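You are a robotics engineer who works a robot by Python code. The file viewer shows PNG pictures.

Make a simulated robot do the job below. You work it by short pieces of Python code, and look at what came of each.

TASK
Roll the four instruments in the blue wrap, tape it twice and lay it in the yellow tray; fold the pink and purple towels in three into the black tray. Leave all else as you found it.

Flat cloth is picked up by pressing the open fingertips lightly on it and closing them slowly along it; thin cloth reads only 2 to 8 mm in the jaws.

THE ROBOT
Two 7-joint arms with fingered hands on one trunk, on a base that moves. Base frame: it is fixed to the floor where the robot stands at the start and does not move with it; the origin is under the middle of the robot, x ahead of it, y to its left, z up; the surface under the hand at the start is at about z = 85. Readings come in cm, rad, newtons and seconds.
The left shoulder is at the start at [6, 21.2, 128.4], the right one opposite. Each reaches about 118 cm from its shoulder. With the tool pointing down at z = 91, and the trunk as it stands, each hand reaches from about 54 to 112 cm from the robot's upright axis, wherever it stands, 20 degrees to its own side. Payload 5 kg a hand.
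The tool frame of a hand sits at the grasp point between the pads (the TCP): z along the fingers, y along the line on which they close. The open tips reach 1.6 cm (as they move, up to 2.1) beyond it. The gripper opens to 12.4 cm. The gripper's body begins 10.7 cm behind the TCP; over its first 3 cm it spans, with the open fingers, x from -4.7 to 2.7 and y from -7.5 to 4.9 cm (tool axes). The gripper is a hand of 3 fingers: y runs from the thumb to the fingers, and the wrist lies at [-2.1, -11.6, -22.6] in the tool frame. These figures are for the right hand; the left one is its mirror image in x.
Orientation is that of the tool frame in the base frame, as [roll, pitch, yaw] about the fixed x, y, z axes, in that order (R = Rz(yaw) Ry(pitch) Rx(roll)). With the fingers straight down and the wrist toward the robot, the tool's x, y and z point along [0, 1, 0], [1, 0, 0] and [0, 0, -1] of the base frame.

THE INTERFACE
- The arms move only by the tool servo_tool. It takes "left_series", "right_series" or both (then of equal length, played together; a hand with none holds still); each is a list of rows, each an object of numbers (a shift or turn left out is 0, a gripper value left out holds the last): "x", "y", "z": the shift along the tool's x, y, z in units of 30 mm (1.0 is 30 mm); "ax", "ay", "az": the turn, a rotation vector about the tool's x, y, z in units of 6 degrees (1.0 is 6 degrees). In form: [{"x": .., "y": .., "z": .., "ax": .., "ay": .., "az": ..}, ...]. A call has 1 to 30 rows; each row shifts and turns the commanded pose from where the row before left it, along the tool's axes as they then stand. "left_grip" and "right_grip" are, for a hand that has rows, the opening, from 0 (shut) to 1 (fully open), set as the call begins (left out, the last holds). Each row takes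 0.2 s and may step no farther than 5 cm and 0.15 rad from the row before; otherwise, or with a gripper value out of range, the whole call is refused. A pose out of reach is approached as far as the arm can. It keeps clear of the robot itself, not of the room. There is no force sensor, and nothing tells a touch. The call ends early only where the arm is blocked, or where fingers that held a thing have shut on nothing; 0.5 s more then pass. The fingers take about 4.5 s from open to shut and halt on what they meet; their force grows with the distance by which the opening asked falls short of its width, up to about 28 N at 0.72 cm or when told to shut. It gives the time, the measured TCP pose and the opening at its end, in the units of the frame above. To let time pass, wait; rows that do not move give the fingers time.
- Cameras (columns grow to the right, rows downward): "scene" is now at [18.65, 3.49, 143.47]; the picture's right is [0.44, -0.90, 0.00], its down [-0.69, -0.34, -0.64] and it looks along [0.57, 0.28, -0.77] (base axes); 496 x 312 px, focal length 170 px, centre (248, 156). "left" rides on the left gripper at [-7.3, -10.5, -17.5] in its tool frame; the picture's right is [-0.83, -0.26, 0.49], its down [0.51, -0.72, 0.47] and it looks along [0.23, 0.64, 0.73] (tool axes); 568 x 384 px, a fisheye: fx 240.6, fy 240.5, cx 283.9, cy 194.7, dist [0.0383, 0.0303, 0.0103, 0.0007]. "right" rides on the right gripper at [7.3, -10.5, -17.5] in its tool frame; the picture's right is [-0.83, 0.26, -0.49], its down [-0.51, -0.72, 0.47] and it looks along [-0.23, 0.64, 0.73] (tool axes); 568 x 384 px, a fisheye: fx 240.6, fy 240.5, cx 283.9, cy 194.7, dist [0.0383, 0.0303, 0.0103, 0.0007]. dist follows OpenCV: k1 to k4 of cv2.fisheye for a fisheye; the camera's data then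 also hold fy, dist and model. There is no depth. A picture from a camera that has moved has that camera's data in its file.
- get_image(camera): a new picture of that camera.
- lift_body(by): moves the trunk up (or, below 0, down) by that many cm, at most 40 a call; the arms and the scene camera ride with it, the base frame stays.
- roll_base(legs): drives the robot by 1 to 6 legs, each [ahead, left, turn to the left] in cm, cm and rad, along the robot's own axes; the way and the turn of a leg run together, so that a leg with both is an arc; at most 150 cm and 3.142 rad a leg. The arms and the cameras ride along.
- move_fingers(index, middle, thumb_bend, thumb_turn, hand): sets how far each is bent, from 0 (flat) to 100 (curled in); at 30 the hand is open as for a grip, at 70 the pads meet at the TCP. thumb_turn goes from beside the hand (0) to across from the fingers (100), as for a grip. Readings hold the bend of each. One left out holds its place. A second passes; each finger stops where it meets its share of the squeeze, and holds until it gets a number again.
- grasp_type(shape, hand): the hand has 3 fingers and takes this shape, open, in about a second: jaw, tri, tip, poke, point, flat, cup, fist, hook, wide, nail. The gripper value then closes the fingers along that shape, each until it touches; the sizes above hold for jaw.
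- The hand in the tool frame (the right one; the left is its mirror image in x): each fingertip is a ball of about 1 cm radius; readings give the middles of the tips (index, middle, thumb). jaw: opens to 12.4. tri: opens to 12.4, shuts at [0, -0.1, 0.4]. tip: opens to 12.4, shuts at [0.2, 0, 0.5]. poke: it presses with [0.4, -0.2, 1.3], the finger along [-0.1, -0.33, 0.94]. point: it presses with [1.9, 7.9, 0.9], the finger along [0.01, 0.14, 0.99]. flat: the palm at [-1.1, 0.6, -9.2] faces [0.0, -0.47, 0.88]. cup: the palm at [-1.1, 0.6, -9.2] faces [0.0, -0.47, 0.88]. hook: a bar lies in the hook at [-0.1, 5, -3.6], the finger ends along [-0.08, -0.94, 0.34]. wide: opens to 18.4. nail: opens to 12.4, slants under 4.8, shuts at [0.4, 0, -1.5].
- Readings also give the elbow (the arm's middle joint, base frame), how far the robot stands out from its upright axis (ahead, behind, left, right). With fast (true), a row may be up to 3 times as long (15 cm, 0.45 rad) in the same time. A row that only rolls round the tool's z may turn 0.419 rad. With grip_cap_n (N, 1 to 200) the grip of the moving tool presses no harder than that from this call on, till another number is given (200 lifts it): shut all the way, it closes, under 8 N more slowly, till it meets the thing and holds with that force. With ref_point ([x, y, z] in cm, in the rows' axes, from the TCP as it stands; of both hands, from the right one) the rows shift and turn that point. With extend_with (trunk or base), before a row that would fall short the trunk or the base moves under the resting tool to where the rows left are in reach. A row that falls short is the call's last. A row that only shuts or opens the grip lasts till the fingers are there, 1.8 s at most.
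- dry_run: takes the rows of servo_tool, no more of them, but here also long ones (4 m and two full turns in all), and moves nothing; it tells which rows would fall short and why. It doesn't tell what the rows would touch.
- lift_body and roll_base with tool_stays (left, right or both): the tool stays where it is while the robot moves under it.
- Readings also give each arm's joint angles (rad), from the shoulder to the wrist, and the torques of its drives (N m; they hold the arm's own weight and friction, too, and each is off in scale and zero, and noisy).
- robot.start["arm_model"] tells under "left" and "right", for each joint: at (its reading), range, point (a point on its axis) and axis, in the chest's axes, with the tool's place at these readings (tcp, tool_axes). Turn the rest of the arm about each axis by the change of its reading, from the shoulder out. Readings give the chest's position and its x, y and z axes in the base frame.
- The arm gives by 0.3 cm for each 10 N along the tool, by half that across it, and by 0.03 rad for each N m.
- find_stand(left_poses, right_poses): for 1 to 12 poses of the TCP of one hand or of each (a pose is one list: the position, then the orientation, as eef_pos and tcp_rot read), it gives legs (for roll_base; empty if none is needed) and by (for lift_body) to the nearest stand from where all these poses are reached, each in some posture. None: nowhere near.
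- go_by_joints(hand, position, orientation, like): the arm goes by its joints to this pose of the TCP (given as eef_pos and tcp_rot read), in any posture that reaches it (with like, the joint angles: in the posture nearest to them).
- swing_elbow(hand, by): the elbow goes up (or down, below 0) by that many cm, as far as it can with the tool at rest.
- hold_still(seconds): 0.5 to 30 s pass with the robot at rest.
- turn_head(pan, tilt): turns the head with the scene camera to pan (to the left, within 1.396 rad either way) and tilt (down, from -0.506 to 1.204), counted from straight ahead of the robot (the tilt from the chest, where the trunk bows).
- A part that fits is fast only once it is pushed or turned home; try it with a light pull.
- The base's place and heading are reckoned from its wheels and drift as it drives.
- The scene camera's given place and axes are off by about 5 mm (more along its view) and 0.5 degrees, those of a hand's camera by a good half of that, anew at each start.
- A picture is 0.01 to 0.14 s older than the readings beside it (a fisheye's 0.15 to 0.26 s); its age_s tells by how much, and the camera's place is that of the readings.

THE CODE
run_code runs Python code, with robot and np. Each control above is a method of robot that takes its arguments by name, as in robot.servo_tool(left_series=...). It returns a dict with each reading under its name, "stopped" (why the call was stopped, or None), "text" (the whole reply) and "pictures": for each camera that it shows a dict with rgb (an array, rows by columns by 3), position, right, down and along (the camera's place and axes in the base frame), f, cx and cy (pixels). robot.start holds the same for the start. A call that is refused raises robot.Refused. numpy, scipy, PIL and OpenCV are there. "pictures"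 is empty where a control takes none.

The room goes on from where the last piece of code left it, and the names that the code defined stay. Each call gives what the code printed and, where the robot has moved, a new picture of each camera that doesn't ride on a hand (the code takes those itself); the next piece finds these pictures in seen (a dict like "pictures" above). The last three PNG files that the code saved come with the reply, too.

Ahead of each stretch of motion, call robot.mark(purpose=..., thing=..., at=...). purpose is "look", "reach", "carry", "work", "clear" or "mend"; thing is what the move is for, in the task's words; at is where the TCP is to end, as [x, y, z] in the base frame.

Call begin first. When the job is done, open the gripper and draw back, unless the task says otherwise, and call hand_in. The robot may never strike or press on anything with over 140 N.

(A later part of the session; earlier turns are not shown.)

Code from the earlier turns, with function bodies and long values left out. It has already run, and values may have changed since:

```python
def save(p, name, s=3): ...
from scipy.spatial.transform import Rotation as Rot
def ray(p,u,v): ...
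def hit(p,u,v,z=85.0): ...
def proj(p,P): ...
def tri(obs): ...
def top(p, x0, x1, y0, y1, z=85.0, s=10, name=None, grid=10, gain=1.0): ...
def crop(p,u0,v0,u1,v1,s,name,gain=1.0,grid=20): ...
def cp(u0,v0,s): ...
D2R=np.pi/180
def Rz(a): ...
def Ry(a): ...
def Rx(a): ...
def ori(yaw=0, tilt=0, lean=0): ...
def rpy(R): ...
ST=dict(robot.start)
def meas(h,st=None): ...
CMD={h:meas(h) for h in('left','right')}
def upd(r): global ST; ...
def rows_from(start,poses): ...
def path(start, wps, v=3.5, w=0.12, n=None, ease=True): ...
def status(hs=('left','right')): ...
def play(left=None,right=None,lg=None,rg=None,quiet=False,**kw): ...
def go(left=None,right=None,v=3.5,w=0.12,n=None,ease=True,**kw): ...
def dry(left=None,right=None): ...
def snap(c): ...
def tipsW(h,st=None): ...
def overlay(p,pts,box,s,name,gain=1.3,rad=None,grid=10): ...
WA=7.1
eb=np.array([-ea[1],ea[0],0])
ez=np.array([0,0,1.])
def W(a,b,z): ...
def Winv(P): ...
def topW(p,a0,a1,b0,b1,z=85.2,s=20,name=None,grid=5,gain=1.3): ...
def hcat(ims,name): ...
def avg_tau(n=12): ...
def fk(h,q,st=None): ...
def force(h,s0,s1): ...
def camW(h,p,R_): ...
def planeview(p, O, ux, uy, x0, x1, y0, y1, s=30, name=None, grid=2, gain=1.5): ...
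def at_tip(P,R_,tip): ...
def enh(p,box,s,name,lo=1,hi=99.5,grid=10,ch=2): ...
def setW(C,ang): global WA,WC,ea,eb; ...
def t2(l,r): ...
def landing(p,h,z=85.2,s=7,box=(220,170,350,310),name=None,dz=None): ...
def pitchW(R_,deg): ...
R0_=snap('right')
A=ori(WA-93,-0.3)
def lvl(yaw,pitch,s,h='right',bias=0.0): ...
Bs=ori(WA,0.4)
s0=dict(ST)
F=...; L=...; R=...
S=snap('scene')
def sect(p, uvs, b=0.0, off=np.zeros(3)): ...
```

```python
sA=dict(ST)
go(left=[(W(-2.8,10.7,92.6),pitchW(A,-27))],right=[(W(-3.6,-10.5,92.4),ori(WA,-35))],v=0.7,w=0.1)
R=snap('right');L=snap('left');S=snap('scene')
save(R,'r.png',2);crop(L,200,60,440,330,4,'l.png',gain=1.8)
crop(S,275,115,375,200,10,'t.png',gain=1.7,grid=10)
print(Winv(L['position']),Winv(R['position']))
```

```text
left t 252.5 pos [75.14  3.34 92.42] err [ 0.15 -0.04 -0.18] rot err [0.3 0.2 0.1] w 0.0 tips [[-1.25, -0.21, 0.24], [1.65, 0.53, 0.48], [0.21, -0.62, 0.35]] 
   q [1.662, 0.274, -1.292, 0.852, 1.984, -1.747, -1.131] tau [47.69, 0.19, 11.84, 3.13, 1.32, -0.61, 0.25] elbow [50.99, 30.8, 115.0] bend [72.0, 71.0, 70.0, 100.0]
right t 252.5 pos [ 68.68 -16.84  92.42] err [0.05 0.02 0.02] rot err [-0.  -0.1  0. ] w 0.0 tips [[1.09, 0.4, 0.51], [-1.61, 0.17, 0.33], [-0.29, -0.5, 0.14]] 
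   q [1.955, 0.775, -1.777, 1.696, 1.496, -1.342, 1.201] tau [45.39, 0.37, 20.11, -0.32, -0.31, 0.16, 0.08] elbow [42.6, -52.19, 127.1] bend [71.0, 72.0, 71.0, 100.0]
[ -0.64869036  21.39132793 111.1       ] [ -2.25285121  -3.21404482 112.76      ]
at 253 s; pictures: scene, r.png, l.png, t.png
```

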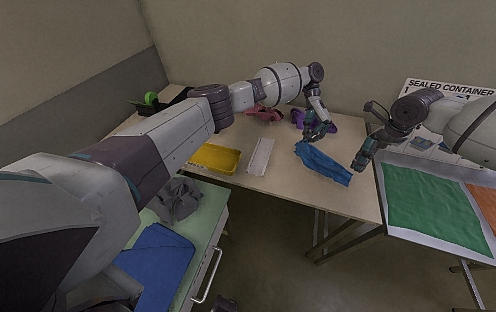

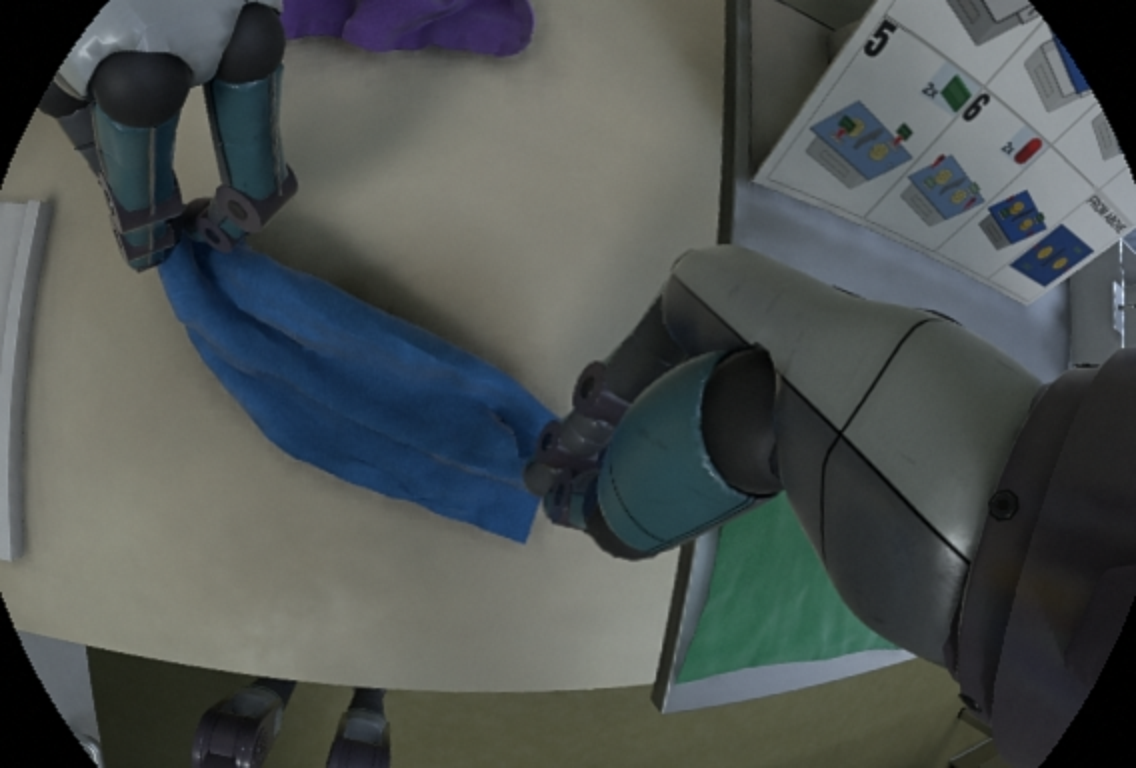

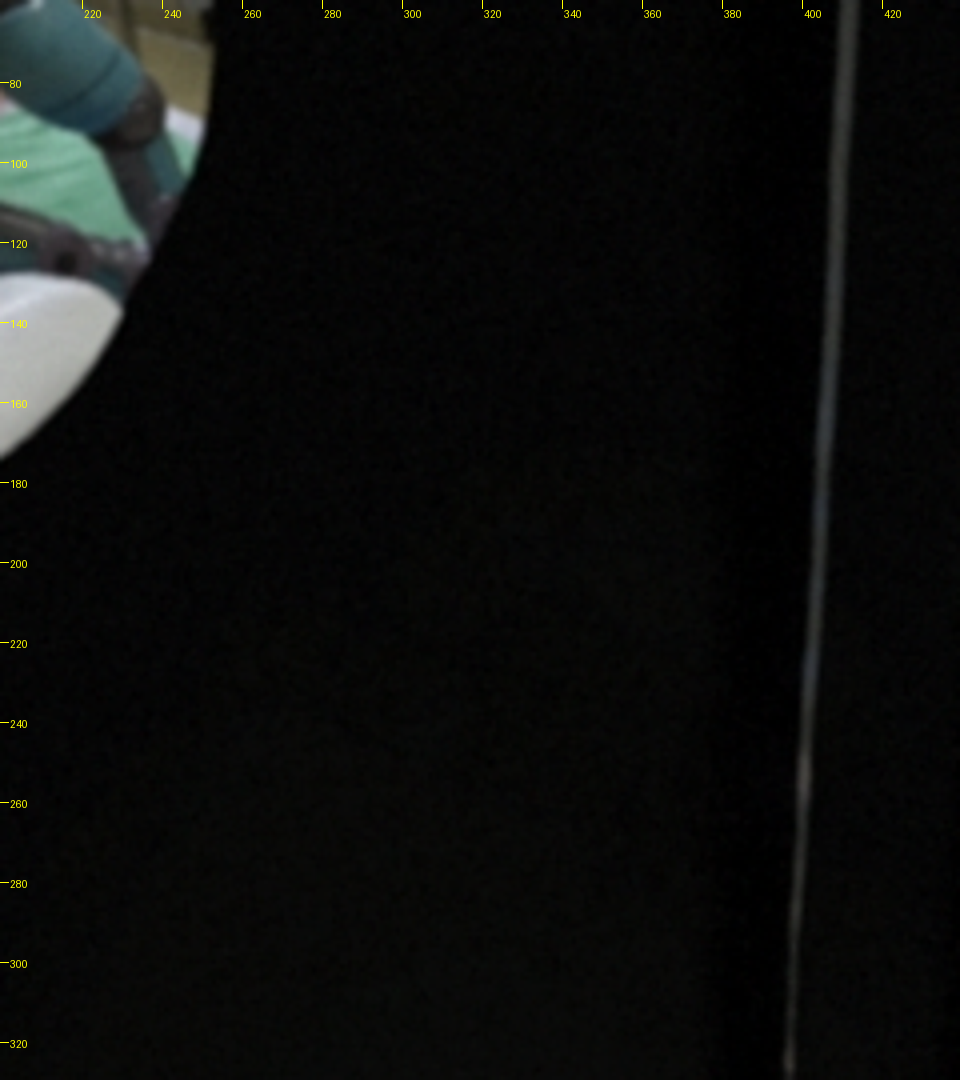

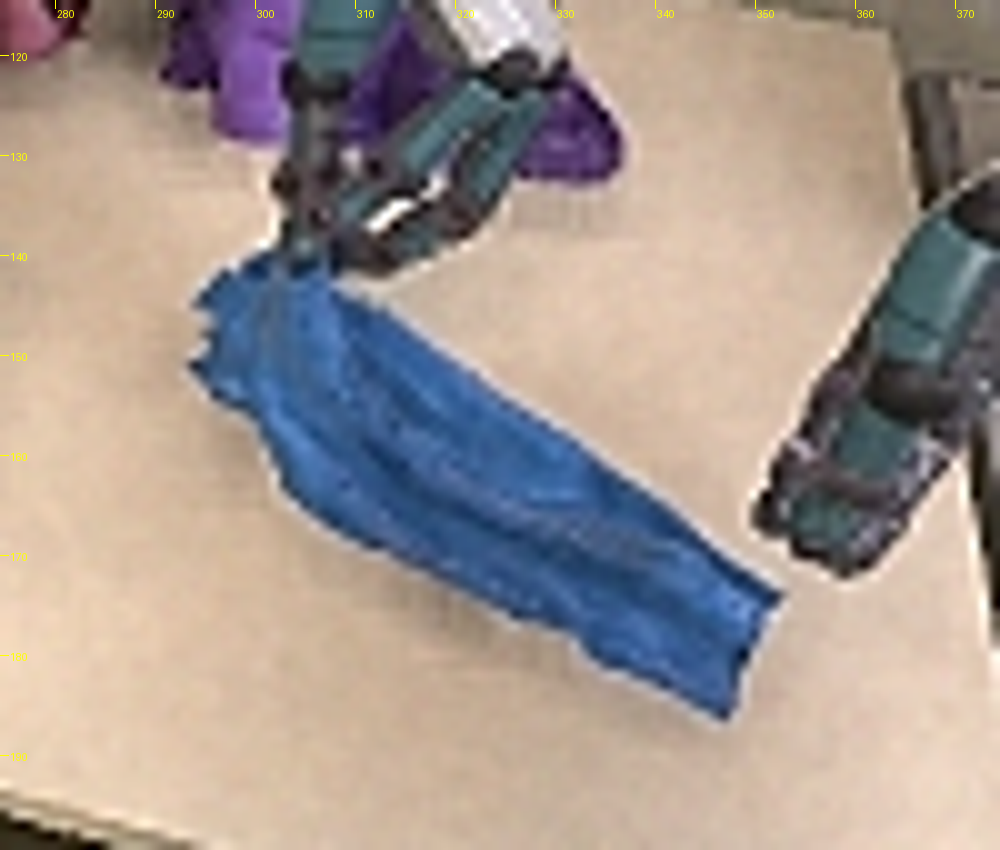

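```python
robot.mark(purpose='mend',thing='middle of the blue roll',at=list(W(-3,-0.5,89)))
Bk=ori(WA,42);TH=np.array([0,-3.55,0.33])
wp=[(W(-7,-8,92.5),ori(WA,0)),at_tip(W(-13.5,-1.5,87.3),Bk,TH)]
dry(right=wp)
go(left=[(W(-3.0,10.3,92.0),pitchW(A,-12))],right=wp,rg=0.4,w=0.135)
R=snap('right');L=snap('left');S=snap('scene')
save(R,'r.png',2);crop(L,200,60,440,330,4,'l.png',gain=1.8)
crop(S,275,115,375,200,10,'t.png',gain=1.7,grid=10)
print(Winv(L['position']),Winv(R['position']))
```

```text
every row is in reach
right fingertips at the last pose, as now bent (base frame): [[64.8, -5.6, 90.0], [64.0, -7.9, 89.9], [63.5, -6.4, 89.4]]
left t 255.7 pos [74.85  2.97 91.84] err [ 0.15 -0.07 -0.16] rot err [0.  0.2 0.3] w 0.0 tips [[-1.25, -0.21, 0.24], [1.62, 0.49, 0.42], [0.21, -0.62, 0.35]] 
   q [1.627, 0.421, -1.269, 1.161, 1.899, -1.515, -1.14] tau [46.75, 1.6, 16.82, 4.57, 1.09, 0.01, 0.33] elbow [48.78, 37.59, 114.09] bend [72.0, 71.0, 70.0, 100.0]
right t 255.7 pos [63.76 -6.27 89.91] err [-0.03 -0.06 -0.01] rot err [ 0.   0.  -0.1] w 5.1 tips [[0.79, 3.42, 0.52], [-1.62, 3.37, 0.48], [0.0, -3.59, 0.21]] 
   q [1.801, 0.482, -2.154, 2.178, -0.108, -1.979, 2.145] tau [38.01, 0.28, 13.33, 7.57, -2.23, -0.65, 0.41] elbow [48.8, -40.7, 118.9] bend [54.0, 54.0, 53.0, 100.0]
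[ -5.79322394  21.02068771 110.37      ] [-30.69585544   5.74826012  95.9       ]
at 256 s; pictures: scene, r.png, l.png, t.png
```

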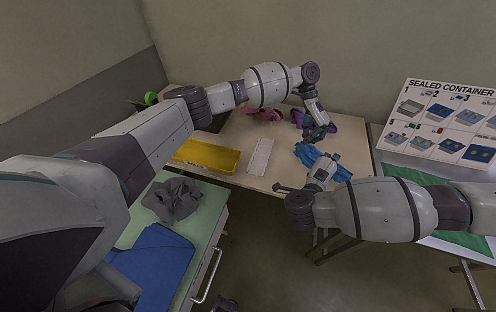

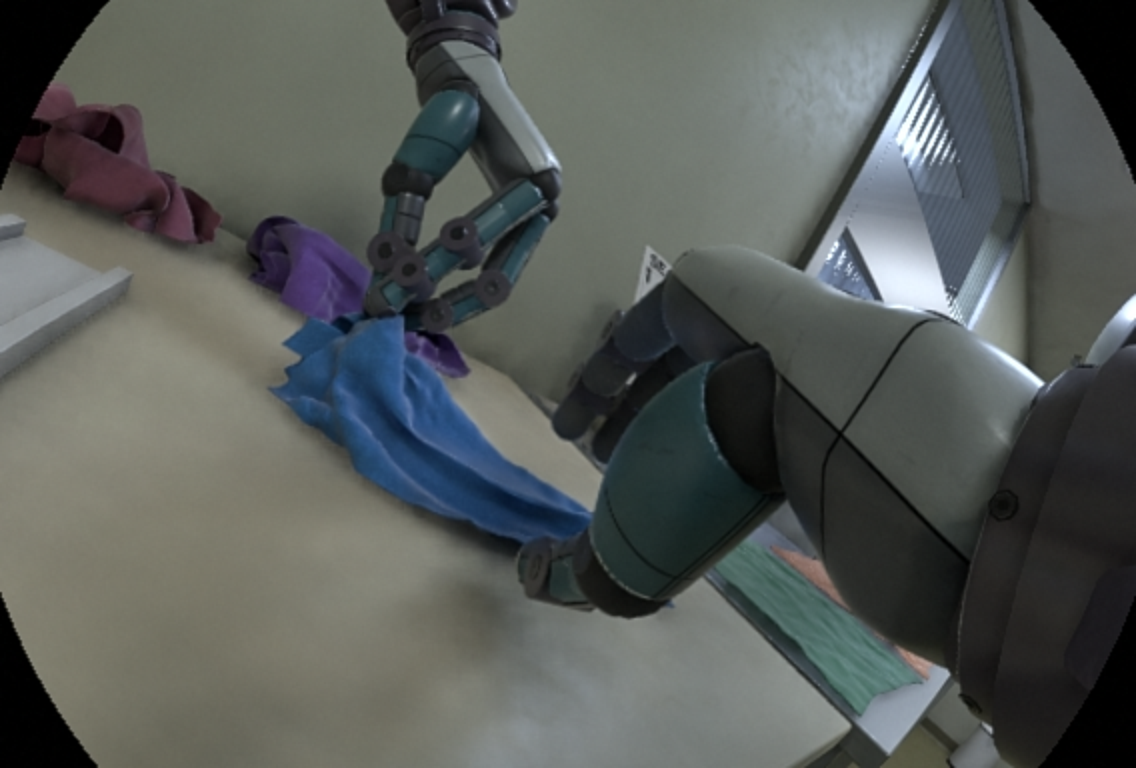

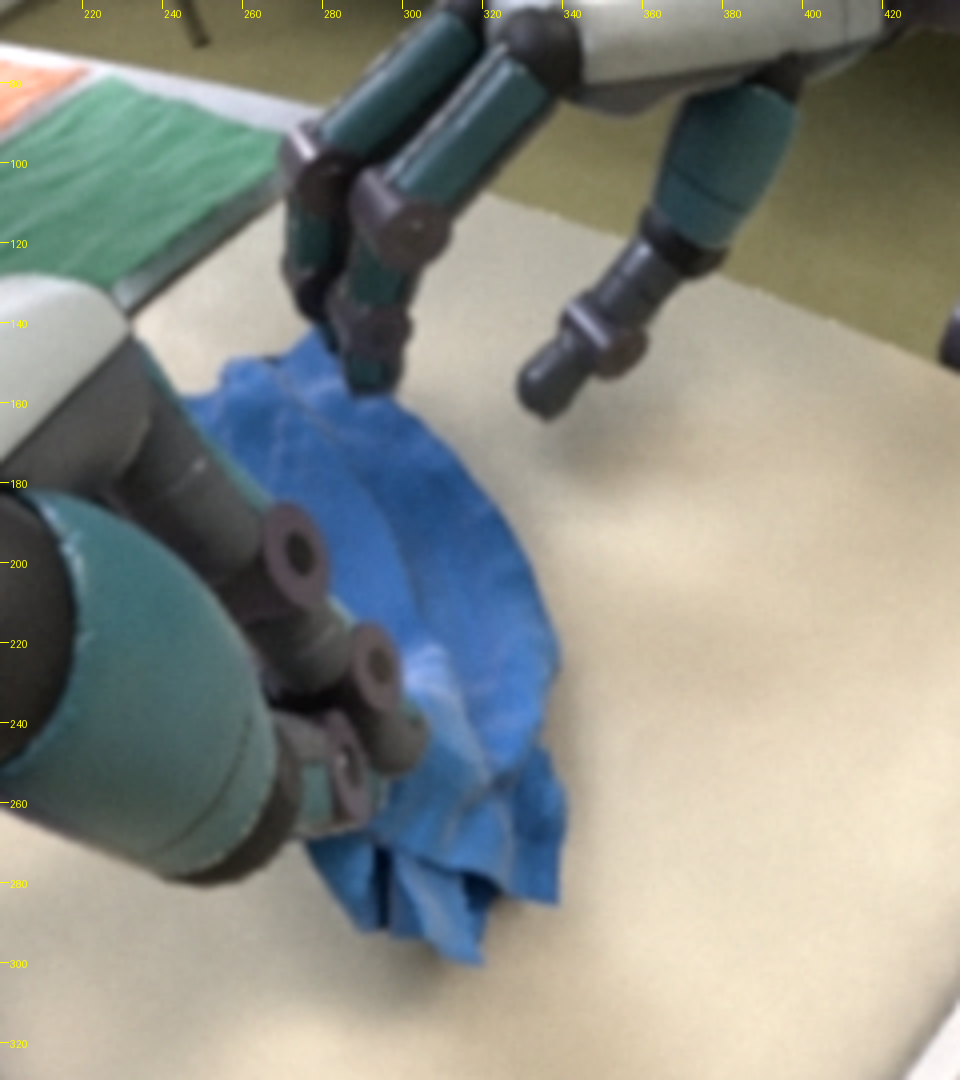

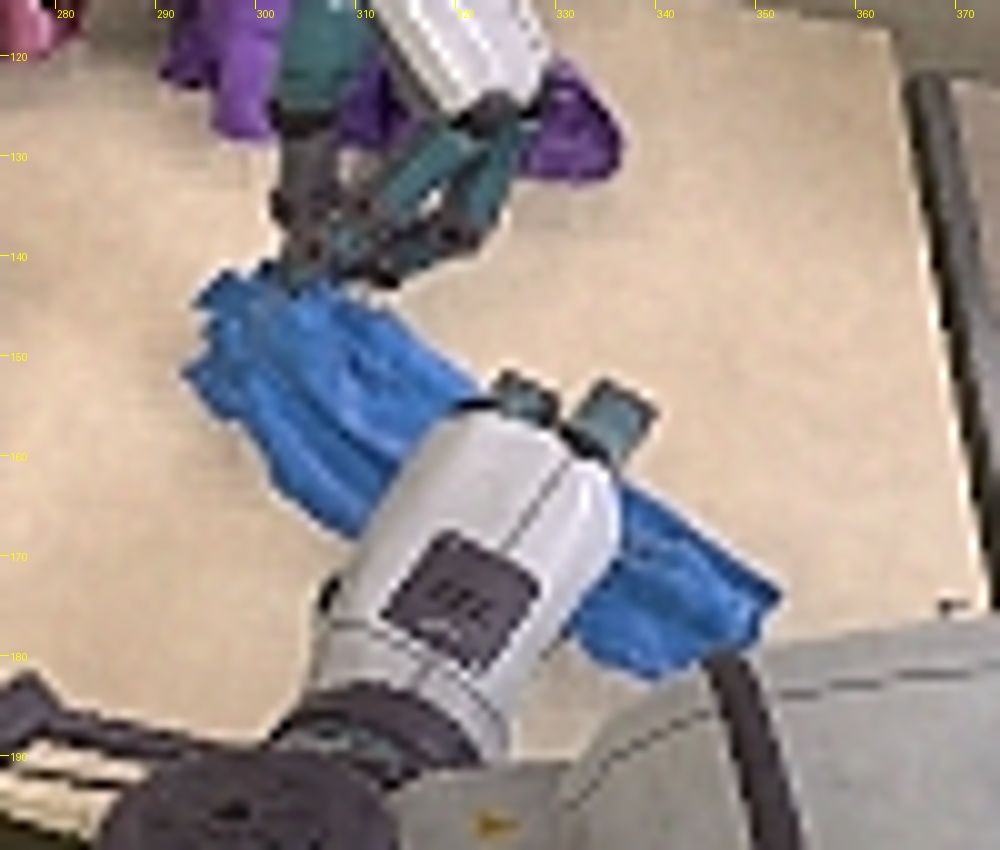

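```python
enh(R,(125,145,305,285),7,'r.png',grid=10)
I=planeview(R,W(-6,0,85),-eb,-ez,-16,10,-8,3,s=45,name='t.png',grid=2,gain=2.0)
hcat([topW(L,-16,4,-16,17,86.0,30,gain=2.0)],'l.png')
```

```text
at 256 s; pictures: r.png, t.png, l.png
```

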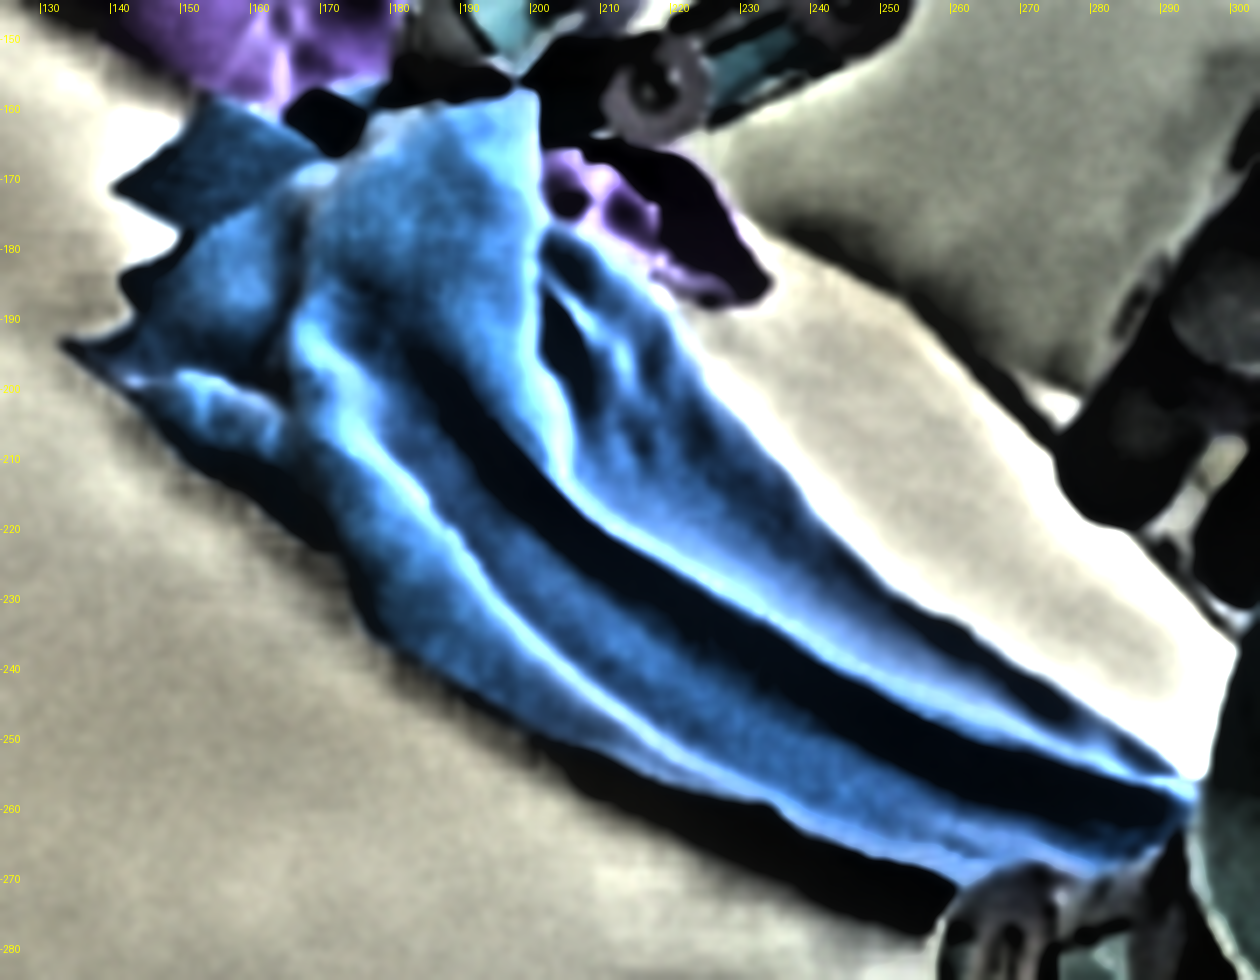

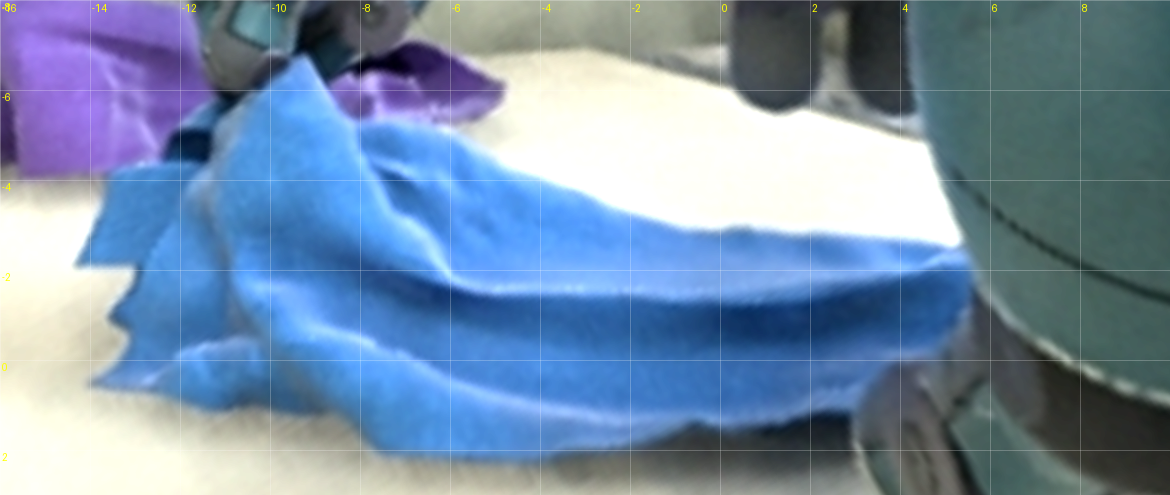

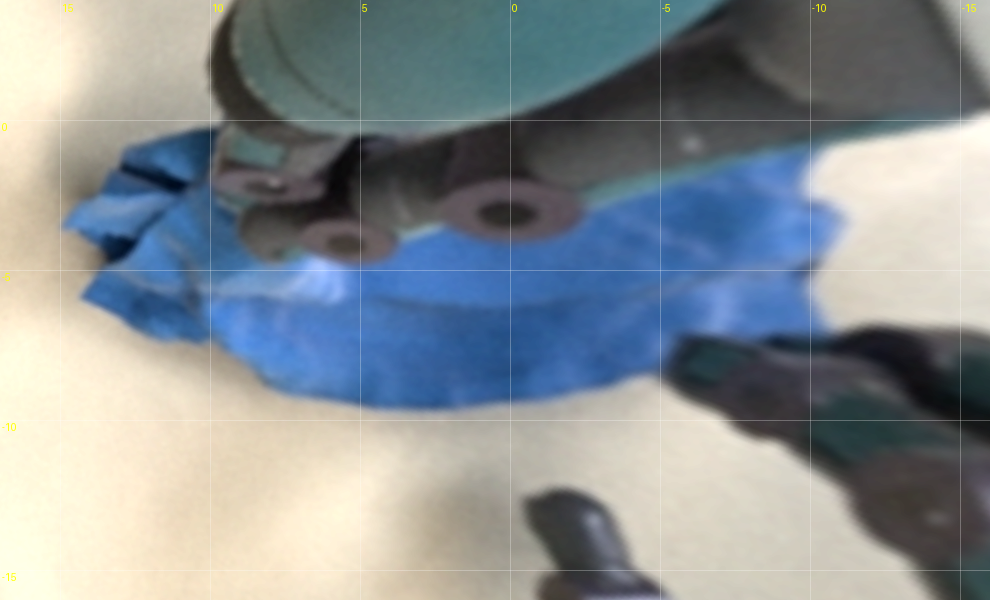

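```python
save(L,'l.png',2)
def edgefit(p,uvs,z=85.0):
    P=np.array([hit(p,u,v,z) for u,v in uvs]);print(P[:,:2].round(1).tolist());return P
Pl=edgefit(L,[(321,107.5),(355,118),(400,137),(438,153)])
save(R0_,'r.png',2)
```

```text
[[54.0, -18.5], [52.6, -11.0], [51.7, -2.4], [50.7, 3.7]]
at 256 s; pictures: l.png, r.png
```

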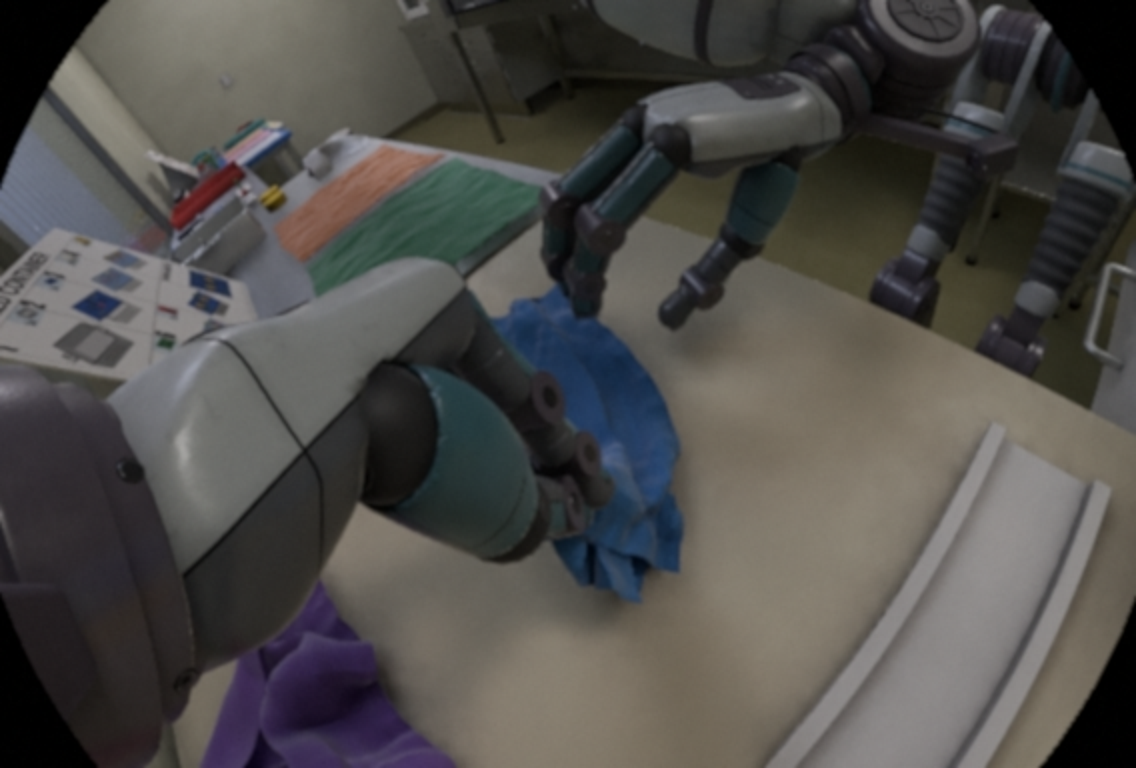

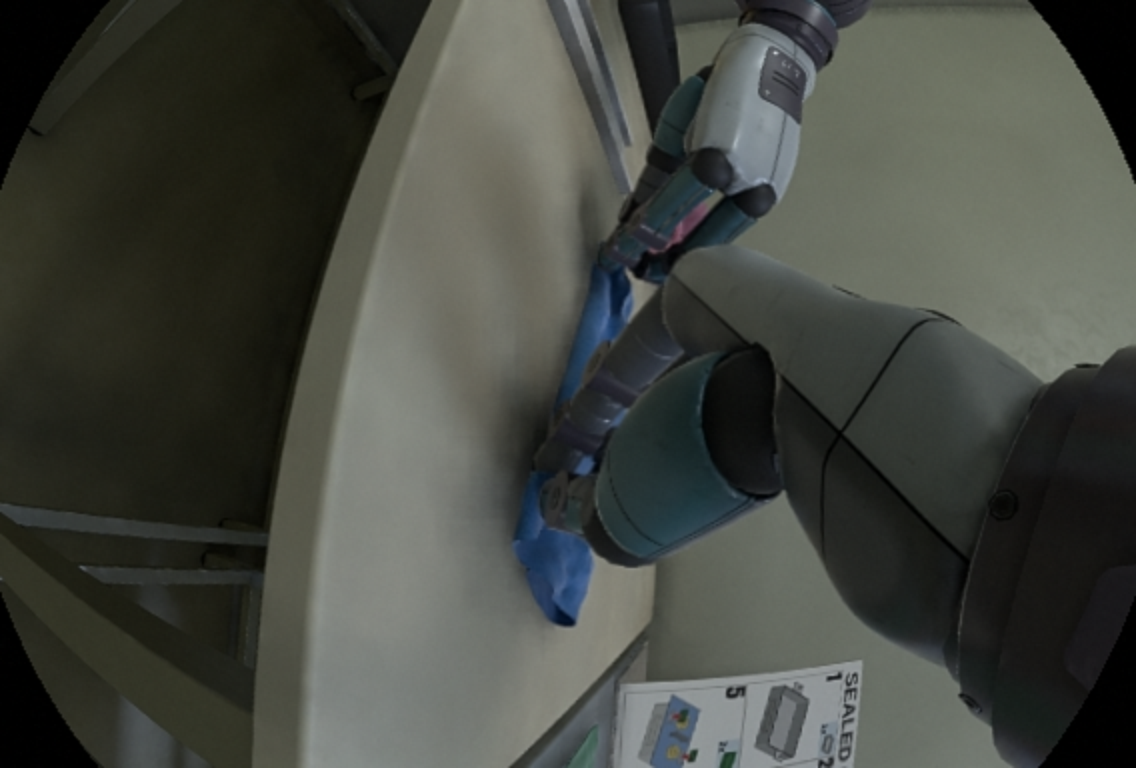

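```python
status()
Pr=edgefit(R0_,[(229,5),(196,95),(174,180),(160,260),(152,350)])
Pall=np.vstack([Pl,Pr]);k,c0=np.polyfit(Pall[:,1],Pall[:,0],1);print('edge x=',c0,'+',k,'y; angle',np.degrees(np.arctan(-k)))
EA=np.degrees(np.arctan(-k));E0=np.array([c0+k*-6,-6,0]);fa=np.array([np.cos(EA*D2R),np.sin(EA*D2R),0]);fb=np.array([-fa[1],fa[0],0])
def E(a,b,z): return E0+a*fa+b*fb+np.array([0,0,z])
def pitchE(R_,deg): return Rot.from_rotvec(-fb*deg*D2R).as_matrix()@R_
for toe,tl in((15,45),(30,45),(40,45)):
    print('toe',toe)
    GA=ori(EA-toe,tl);GB=ori(EA+toe,tl)
    seq=[(-3,90,0),(-1,86,0),(-0.5,88,0),(4,92,-40),(10,88,-85)]
    dry(left=[(E(a,9,z),pitchE(GA,p)) for a,z,p in seq],right=[(E(a,-9,z),pitchE(GB,p)) for a,z,p in seq])
print({k_:ST[k_] for k_ in ST if 'stand' in k_ or 'out' in k_})
```

```text
left t 255.7 pos [74.85  2.97 91.84] err [ 0.15 -0.07 -0.16] rot err [0.  0.2 0.3] w 0.0 tips [[-1.25, -0.21, 0.24], [1.62, 0.49, 0.42], [0.21, -0.62, 0.35]] 
   q [1.627, 0.421, -1.269, 1.161, 1.899, -1.515, -1.14] tau [46.75, 1.6, 16.82, 4.57, 1.09, 0.01, 0.33] elbow [48.78, 37.59, 114.09] bend [72.0, 71.0, 70.0, 100.0]
right t 255.7 pos [63.76 -6.27 89.91] err [-0.03 -0.06 -0.01] rot err [ 0.   0.  -0.1] w 5.1 tips [[0.79, 3.42, 0.52], [-1.62, 3.37, 0.48], [0.0, -3.59, 0.21]] 
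   q [1.801, 0.482, -2.154, 2.178, -0.108, -1.979, 2.145] tau [38.01, 0.28, 13.33, 7.57, -2.23, -0.65, 0.41] elbow [48.8, -40.7, 118.9] bend [54.0, 54.0, 53.0, 100.0]
[[49.0, 0.8], [50.4, -8.8], [51.2, -14.1], [51.7, -18.0], [52.4, -22.4]]
edge x= 50.45673709266746 + -0.10664512073184448 y; angle 6.087307548044684
toe 15
every row is in reach
left fingertips at the last pose, as now bent (base frame): [[60.0, 2.8, 88.1], [60.2, 5.4, 86.8], [59.6, 4.2, 88.0]]
right fingertips at the last pose, as now bent (base frame): [[64.2, -12.2, 85.7], [64.4, -14.5, 85.1], [59.2, -14.8, 90.0]]
toe 30
every row is in reach
left fingertips at the last pose, as now bent (base frame): [[60.0, 2.9, 88.4], [60.3, 5.1, 86.5], [59.6, 4.2, 87.9]]
right fingertips at the last pose, as now bent (base frame): [[64.1, -11.6, 86.2], [64.3, -13.7, 85.0], [59.2, -15.4, 89.8]]
toe 40
every row is in reach
left fingertips at the last pose, as now bent (base frame): [[60.0, 3.0, 88.6], [60.3, 4.8, 86.3], [59.6, 4.2, 87.9]]
right fingertips at the last pose, as now bent (base frame): [[64.0, -11.3, 86.6], [64.3, -13.1, 85.1], [59.3, -15.7, 89.6]]
{'stands out': [91.0, 26.0, 47.0, 50.0], "right joints allow a turn about the tool's z of": [0.0, -2.269], "left joints allow a turn about the tool's z of": [1.745, -4.189]}
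at 256 s; pictures: scene
```

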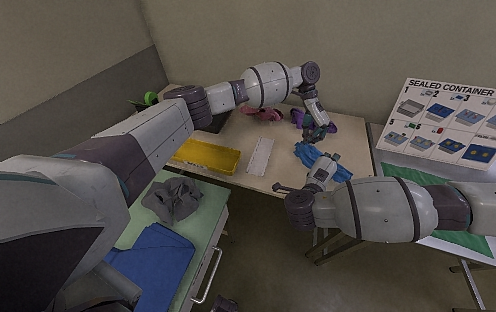

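```python
robot.mark(purpose='reach',thing='right end of the blue roll',at=list(W(-3.5,-10.3,88.5)))
Bp=ori(WA+14,-12)
go(left=[(W(-3.6,10.4,87.5),pitchW(A,0))],right=[(W(-9,-6,91),ori(WA+5,18)),(W(-4.0,-10.3,89.3),Bp)],rg=0.1,w=0.135)
R=snap('right');L=snap('left')
save(R,'r.png',2);save(L,'l.png',2)
hcat([topW(L,-26,4,-16,17,85.3,18,gain=1.7),topW(R,-26,4,-16,17,85.3,18,gain=1.7)],'t.png')
```

```text
left t 258.2 pos [74.33  3.26 87.35] err [ 0.19 -0.04 -0.15] rot err [ 0.2 -0.1  0.2] w 0.0 tips [[-1.25, -0.21, 0.24], [1.62, 0.49, 0.42], [0.21, -0.62, 0.35]] 
   q [1.546, 0.515, -1.262, 1.344, 1.78, -1.306, -1.197] tau [43.07, 1.83, 16.92, 4.11, 0.99, 0.38, 0.37] elbow [45.9, 41.8, 111.4] bend [72.0, 71.0, 70.0, 100.0]
right t 258.2 pos [ 68.31 -16.57  89.29] err [ 0.02 -0.01 -0.01] rot err [-0.1  0.  -0.3] w 1.22 tips [[0.82, 1.41, 0.49], [-1.67, 1.59, 0.43], [0.03, -1.76, 0.28]] 
   q [2.08, 0.82, -2.032, 1.953, 1.031, -1.054, 1.361] tau [40.13, -1.56, 18.45, 0.24, -1.13, 0.31, 0.24] elbow [41.0, -54.0, 130.39] bend [66.0, 66.0, 66.0, 100.0]
at 258 s; pictures: scene, r.png, l.png, t.png
```

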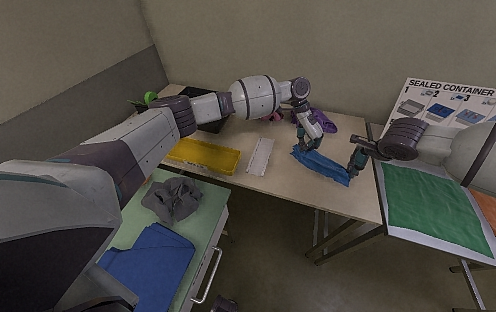

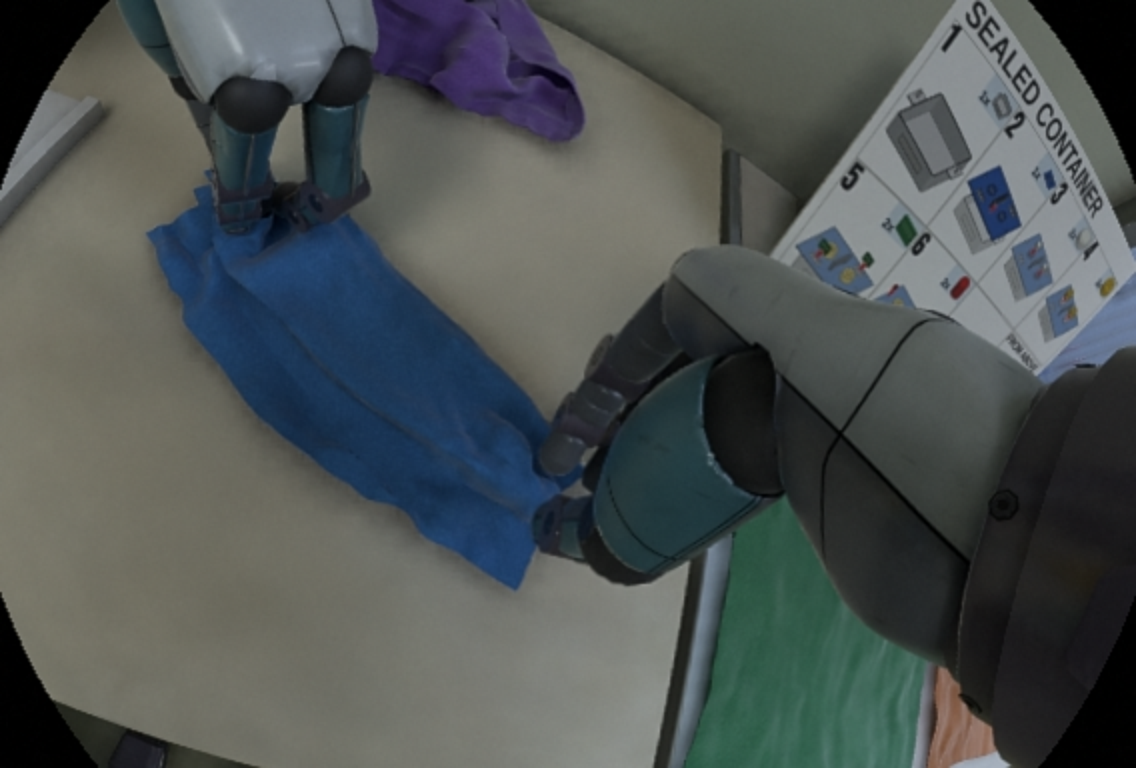

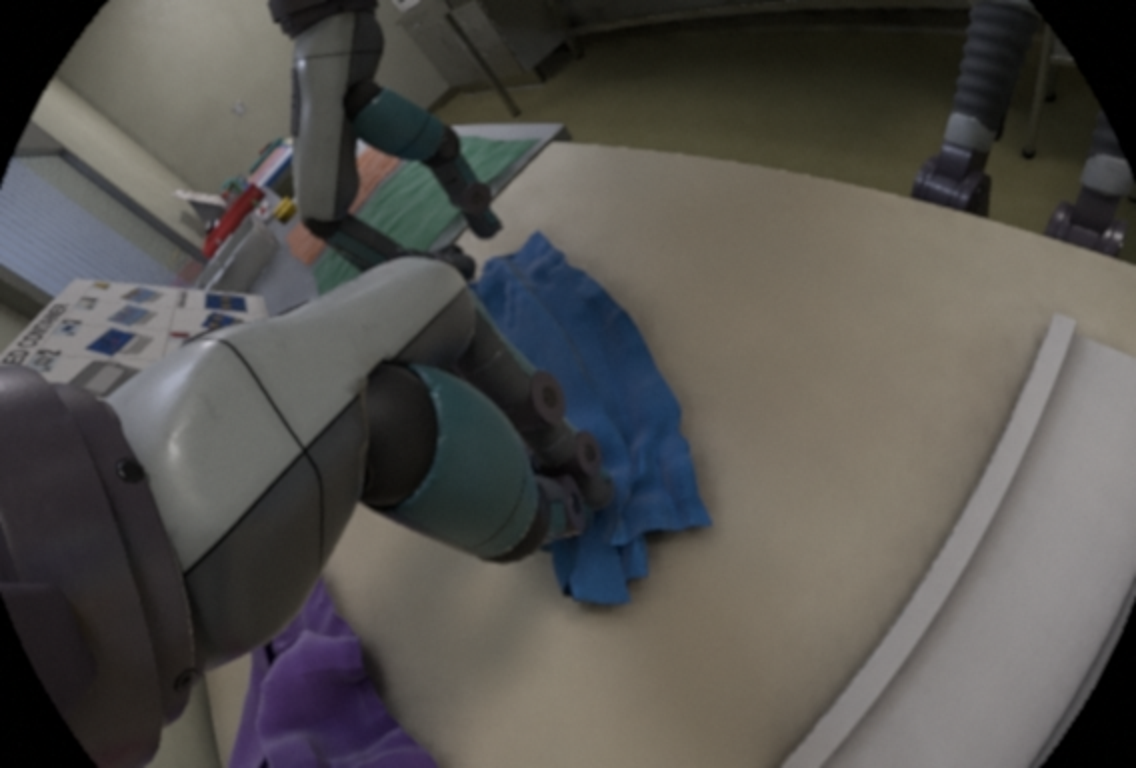

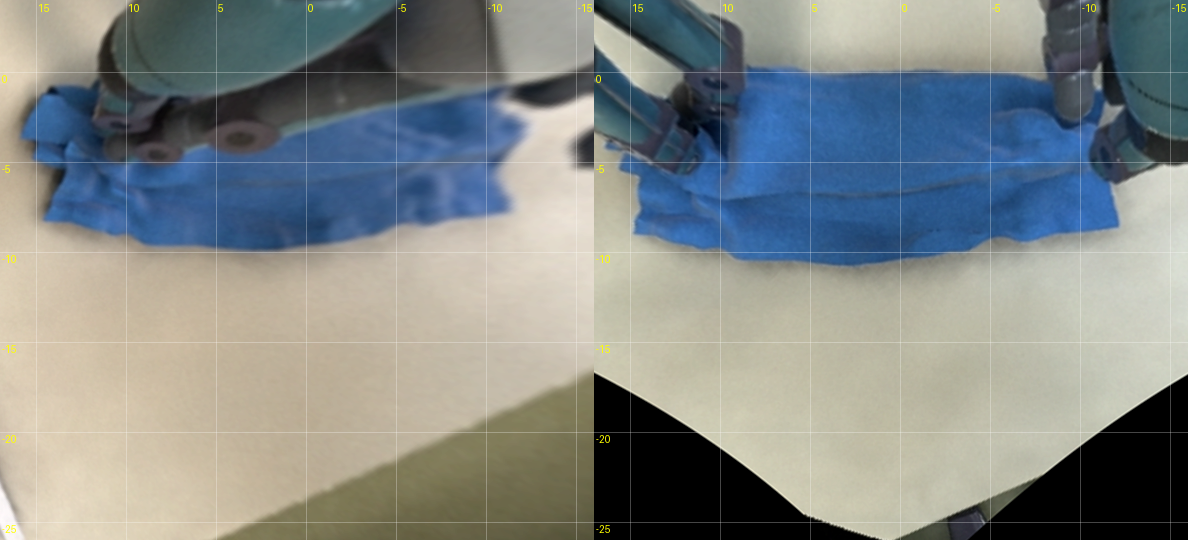

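```python
IX=np.array([0.85,1.5,0.48])
EA=8.5;E0=np.array([51.3,-6,0]);fa=np.array([np.cos(EA*D2R),np.sin(EA*D2R),0]);fb=np.array([-fa[1],fa[0],0])
def Einv(P): d=np.asarray(P,float)-E0;return np.array([d@fa,d@fb,d[2]])
Bp=ori(WA+14,-12,-5)
go(right=[at_tip(W(-2.2,-9.7,87.0),Bp,IX)],n=2,quiet=True);s0=dict(ST)
zz=87.0
for zz in(86.5,86.15,85.9):
    go(right=[at_tip(W(-2.2,-9.7,zz),Bp,IX)],n=1,quiet=True);F=force('right',s0,ST);e=meas('right')[0][2]-CMD['right'][0][2];print(zz,F,round(e,2))
    if e>0.13:break
robot.mark(purpose='carry',thing='blue roll',at=list(E(8,0,86.5)))
pl0=CMD['left'][0];pr0=W(-2.2,-9.7,zz);d0=np.linalg.norm((pl0-pr0)[:2]);c_0=(pl0+pr0)/2;ang0=np.degrees(np.arctan2(*((pl0-pr0)[[1,0]])))
c_1=E(8.0,-1.0,0);Lw=[];Rw=[]
for t in np.linspace(0,1,5)[1:]:
    rot=Rz((EA-WA)*t);c=c_0*(1-t)+np.r_[c_1[:2],c_0[2]]*t
    Lw.append((c+rot@(pl0-c_0),rot@A));Rw.append(at_tip(c+rot@(pr0-c_0),rot@Bp,IX))
dry(left=Lw,right=Rw)
go(left=Lw,right=Rw,v=1.4)
R=snap('right');L=snap('left')
setW(E0,EA)
save(R,'r.png',2);save(L,'l.png',2)
hcat([topW(L,-6,16,-17,17,85.0,18,gain=1.7),topW(R,-6,16,-17,17,85.0,18,gain=1.7)],'t.png')
for h in('left','right'):print(h,[Winv(t).round(2) for t in tipsW(h)])
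```

```text
86.5 [-2.6 -0.6  4.4] 0.03
86.15 [-1.1 -0.7  1.6] -0.02
85.9 [-0.1 -1.   2.5] 0.09
every row is in reach
left fingertips at the last pose, as now bent (base frame): [[56.1, 4.1, 87.1], [59.0, 3.7, 86.9], [57.5, 4.7, 87.1]]
right fingertips at the last pose, as now bent (base frame): [[61.6, -15.7, 85.9], [62.6, -17.9, 86.1], [59.0, -17.6, 86.9]]
left t 264.4 pos [57.35  4.01 87.38] err [ 0.17 -0.02 -0.12] rot err [ 0.3 -0.1 -0.1] w 0.0 tips [[-1.25, -0.21, 0.24], [1.62, 0.49, 0.42], [0.21, -0.62, 0.35]] 
   q [1.429, 0.826, -1.319, 2.0, 1.426, -0.984, -0.424] tau [32.26, 7.72, 17.85, 4.56, 0.66, 0.88, 0.15] elbow [36.37, 54.01, 111.19] bend [72.0, 71.0, 70.0, 100.0]
right t 264.4 pos [ 60.58 -16.89  86.93] err [ 0.01 -0.    0.18] rot err [-0.  -0.3 -0. ] w 1.3 tips [[0.86, 1.56, 0.47], [-1.67, 1.59, 0.43], [0.01, -1.73, 0.4]] 
   q [2.087, 0.885, -2.121, 2.122, 0.908, -0.965, 1.084] tau [32.95, -2.1, 14.46, 1.71, -0.46, 0.19, 0.27] elbow [38.7, -56.28, 130.42] bend [66.0, 66.0, 66.0, 100.0]
left [array([ 6.23,  9.29, 87.14]), array([ 9.06,  8.43, 86.96]), array([ 7.71,  9.62, 87.04])]
right [array([  8.77, -11.03,  86.08]), array([  9.41, -13.47,  86.34]), array([  5.84, -12.56,  86.89])]
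at 264 s; pictures: scene, r.png, l.png, t.png
```

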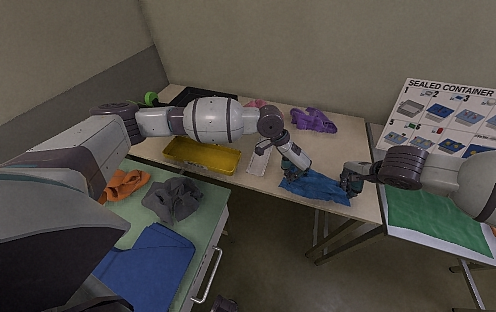

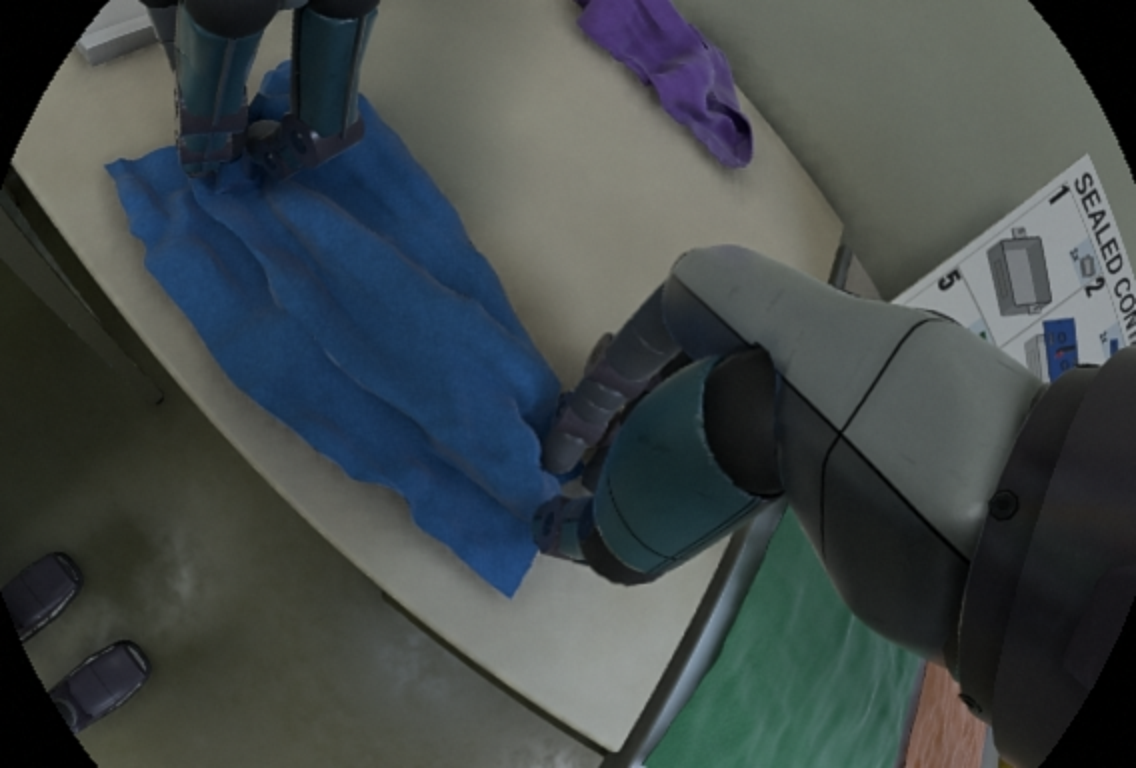

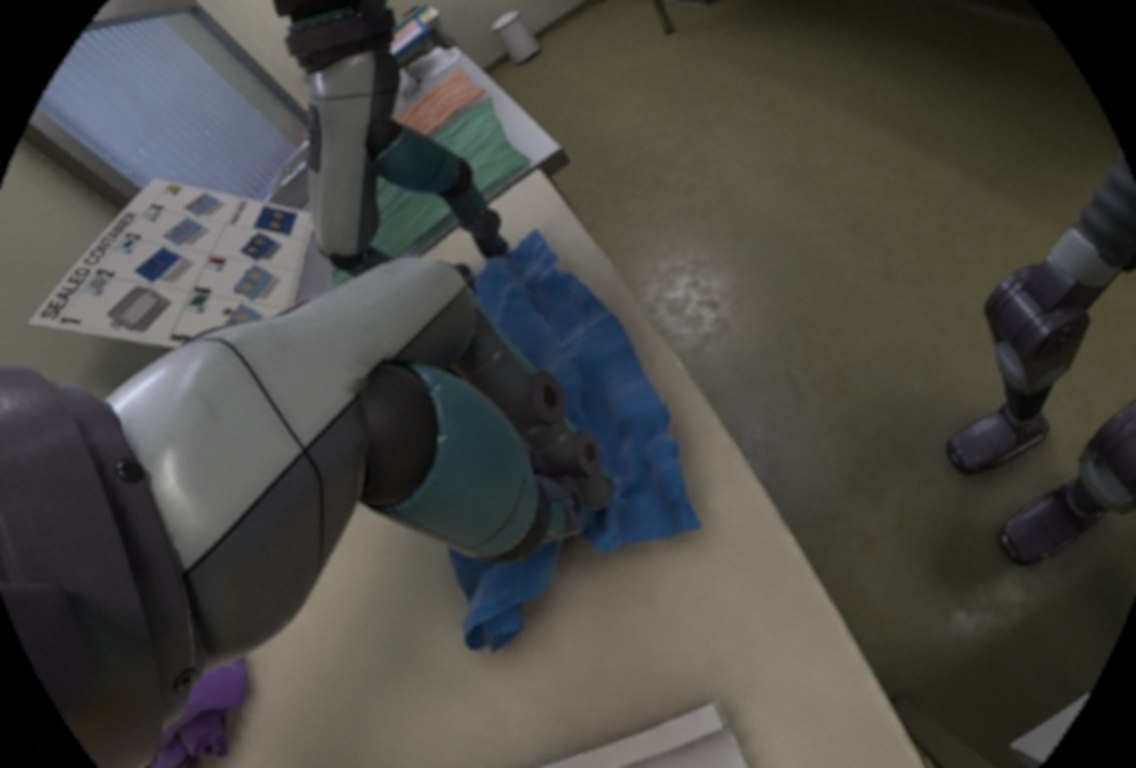

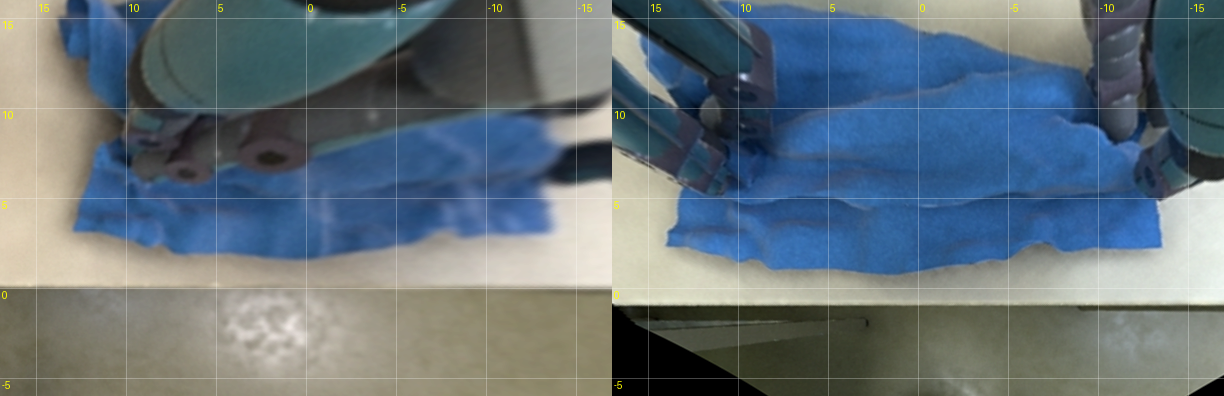

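```python
enh(R,(45,20,300,305),4,'r.png',grid=20)
crop(L,215,235,330,335,10,'l.png',gain=2.0,grid=10)
S=snap('scene');crop(S,270,150,370,215,11,'t.png',gain=1.8,grid=10)
```

```text
at 264 s; pictures: r.png, l.png, t.png
```

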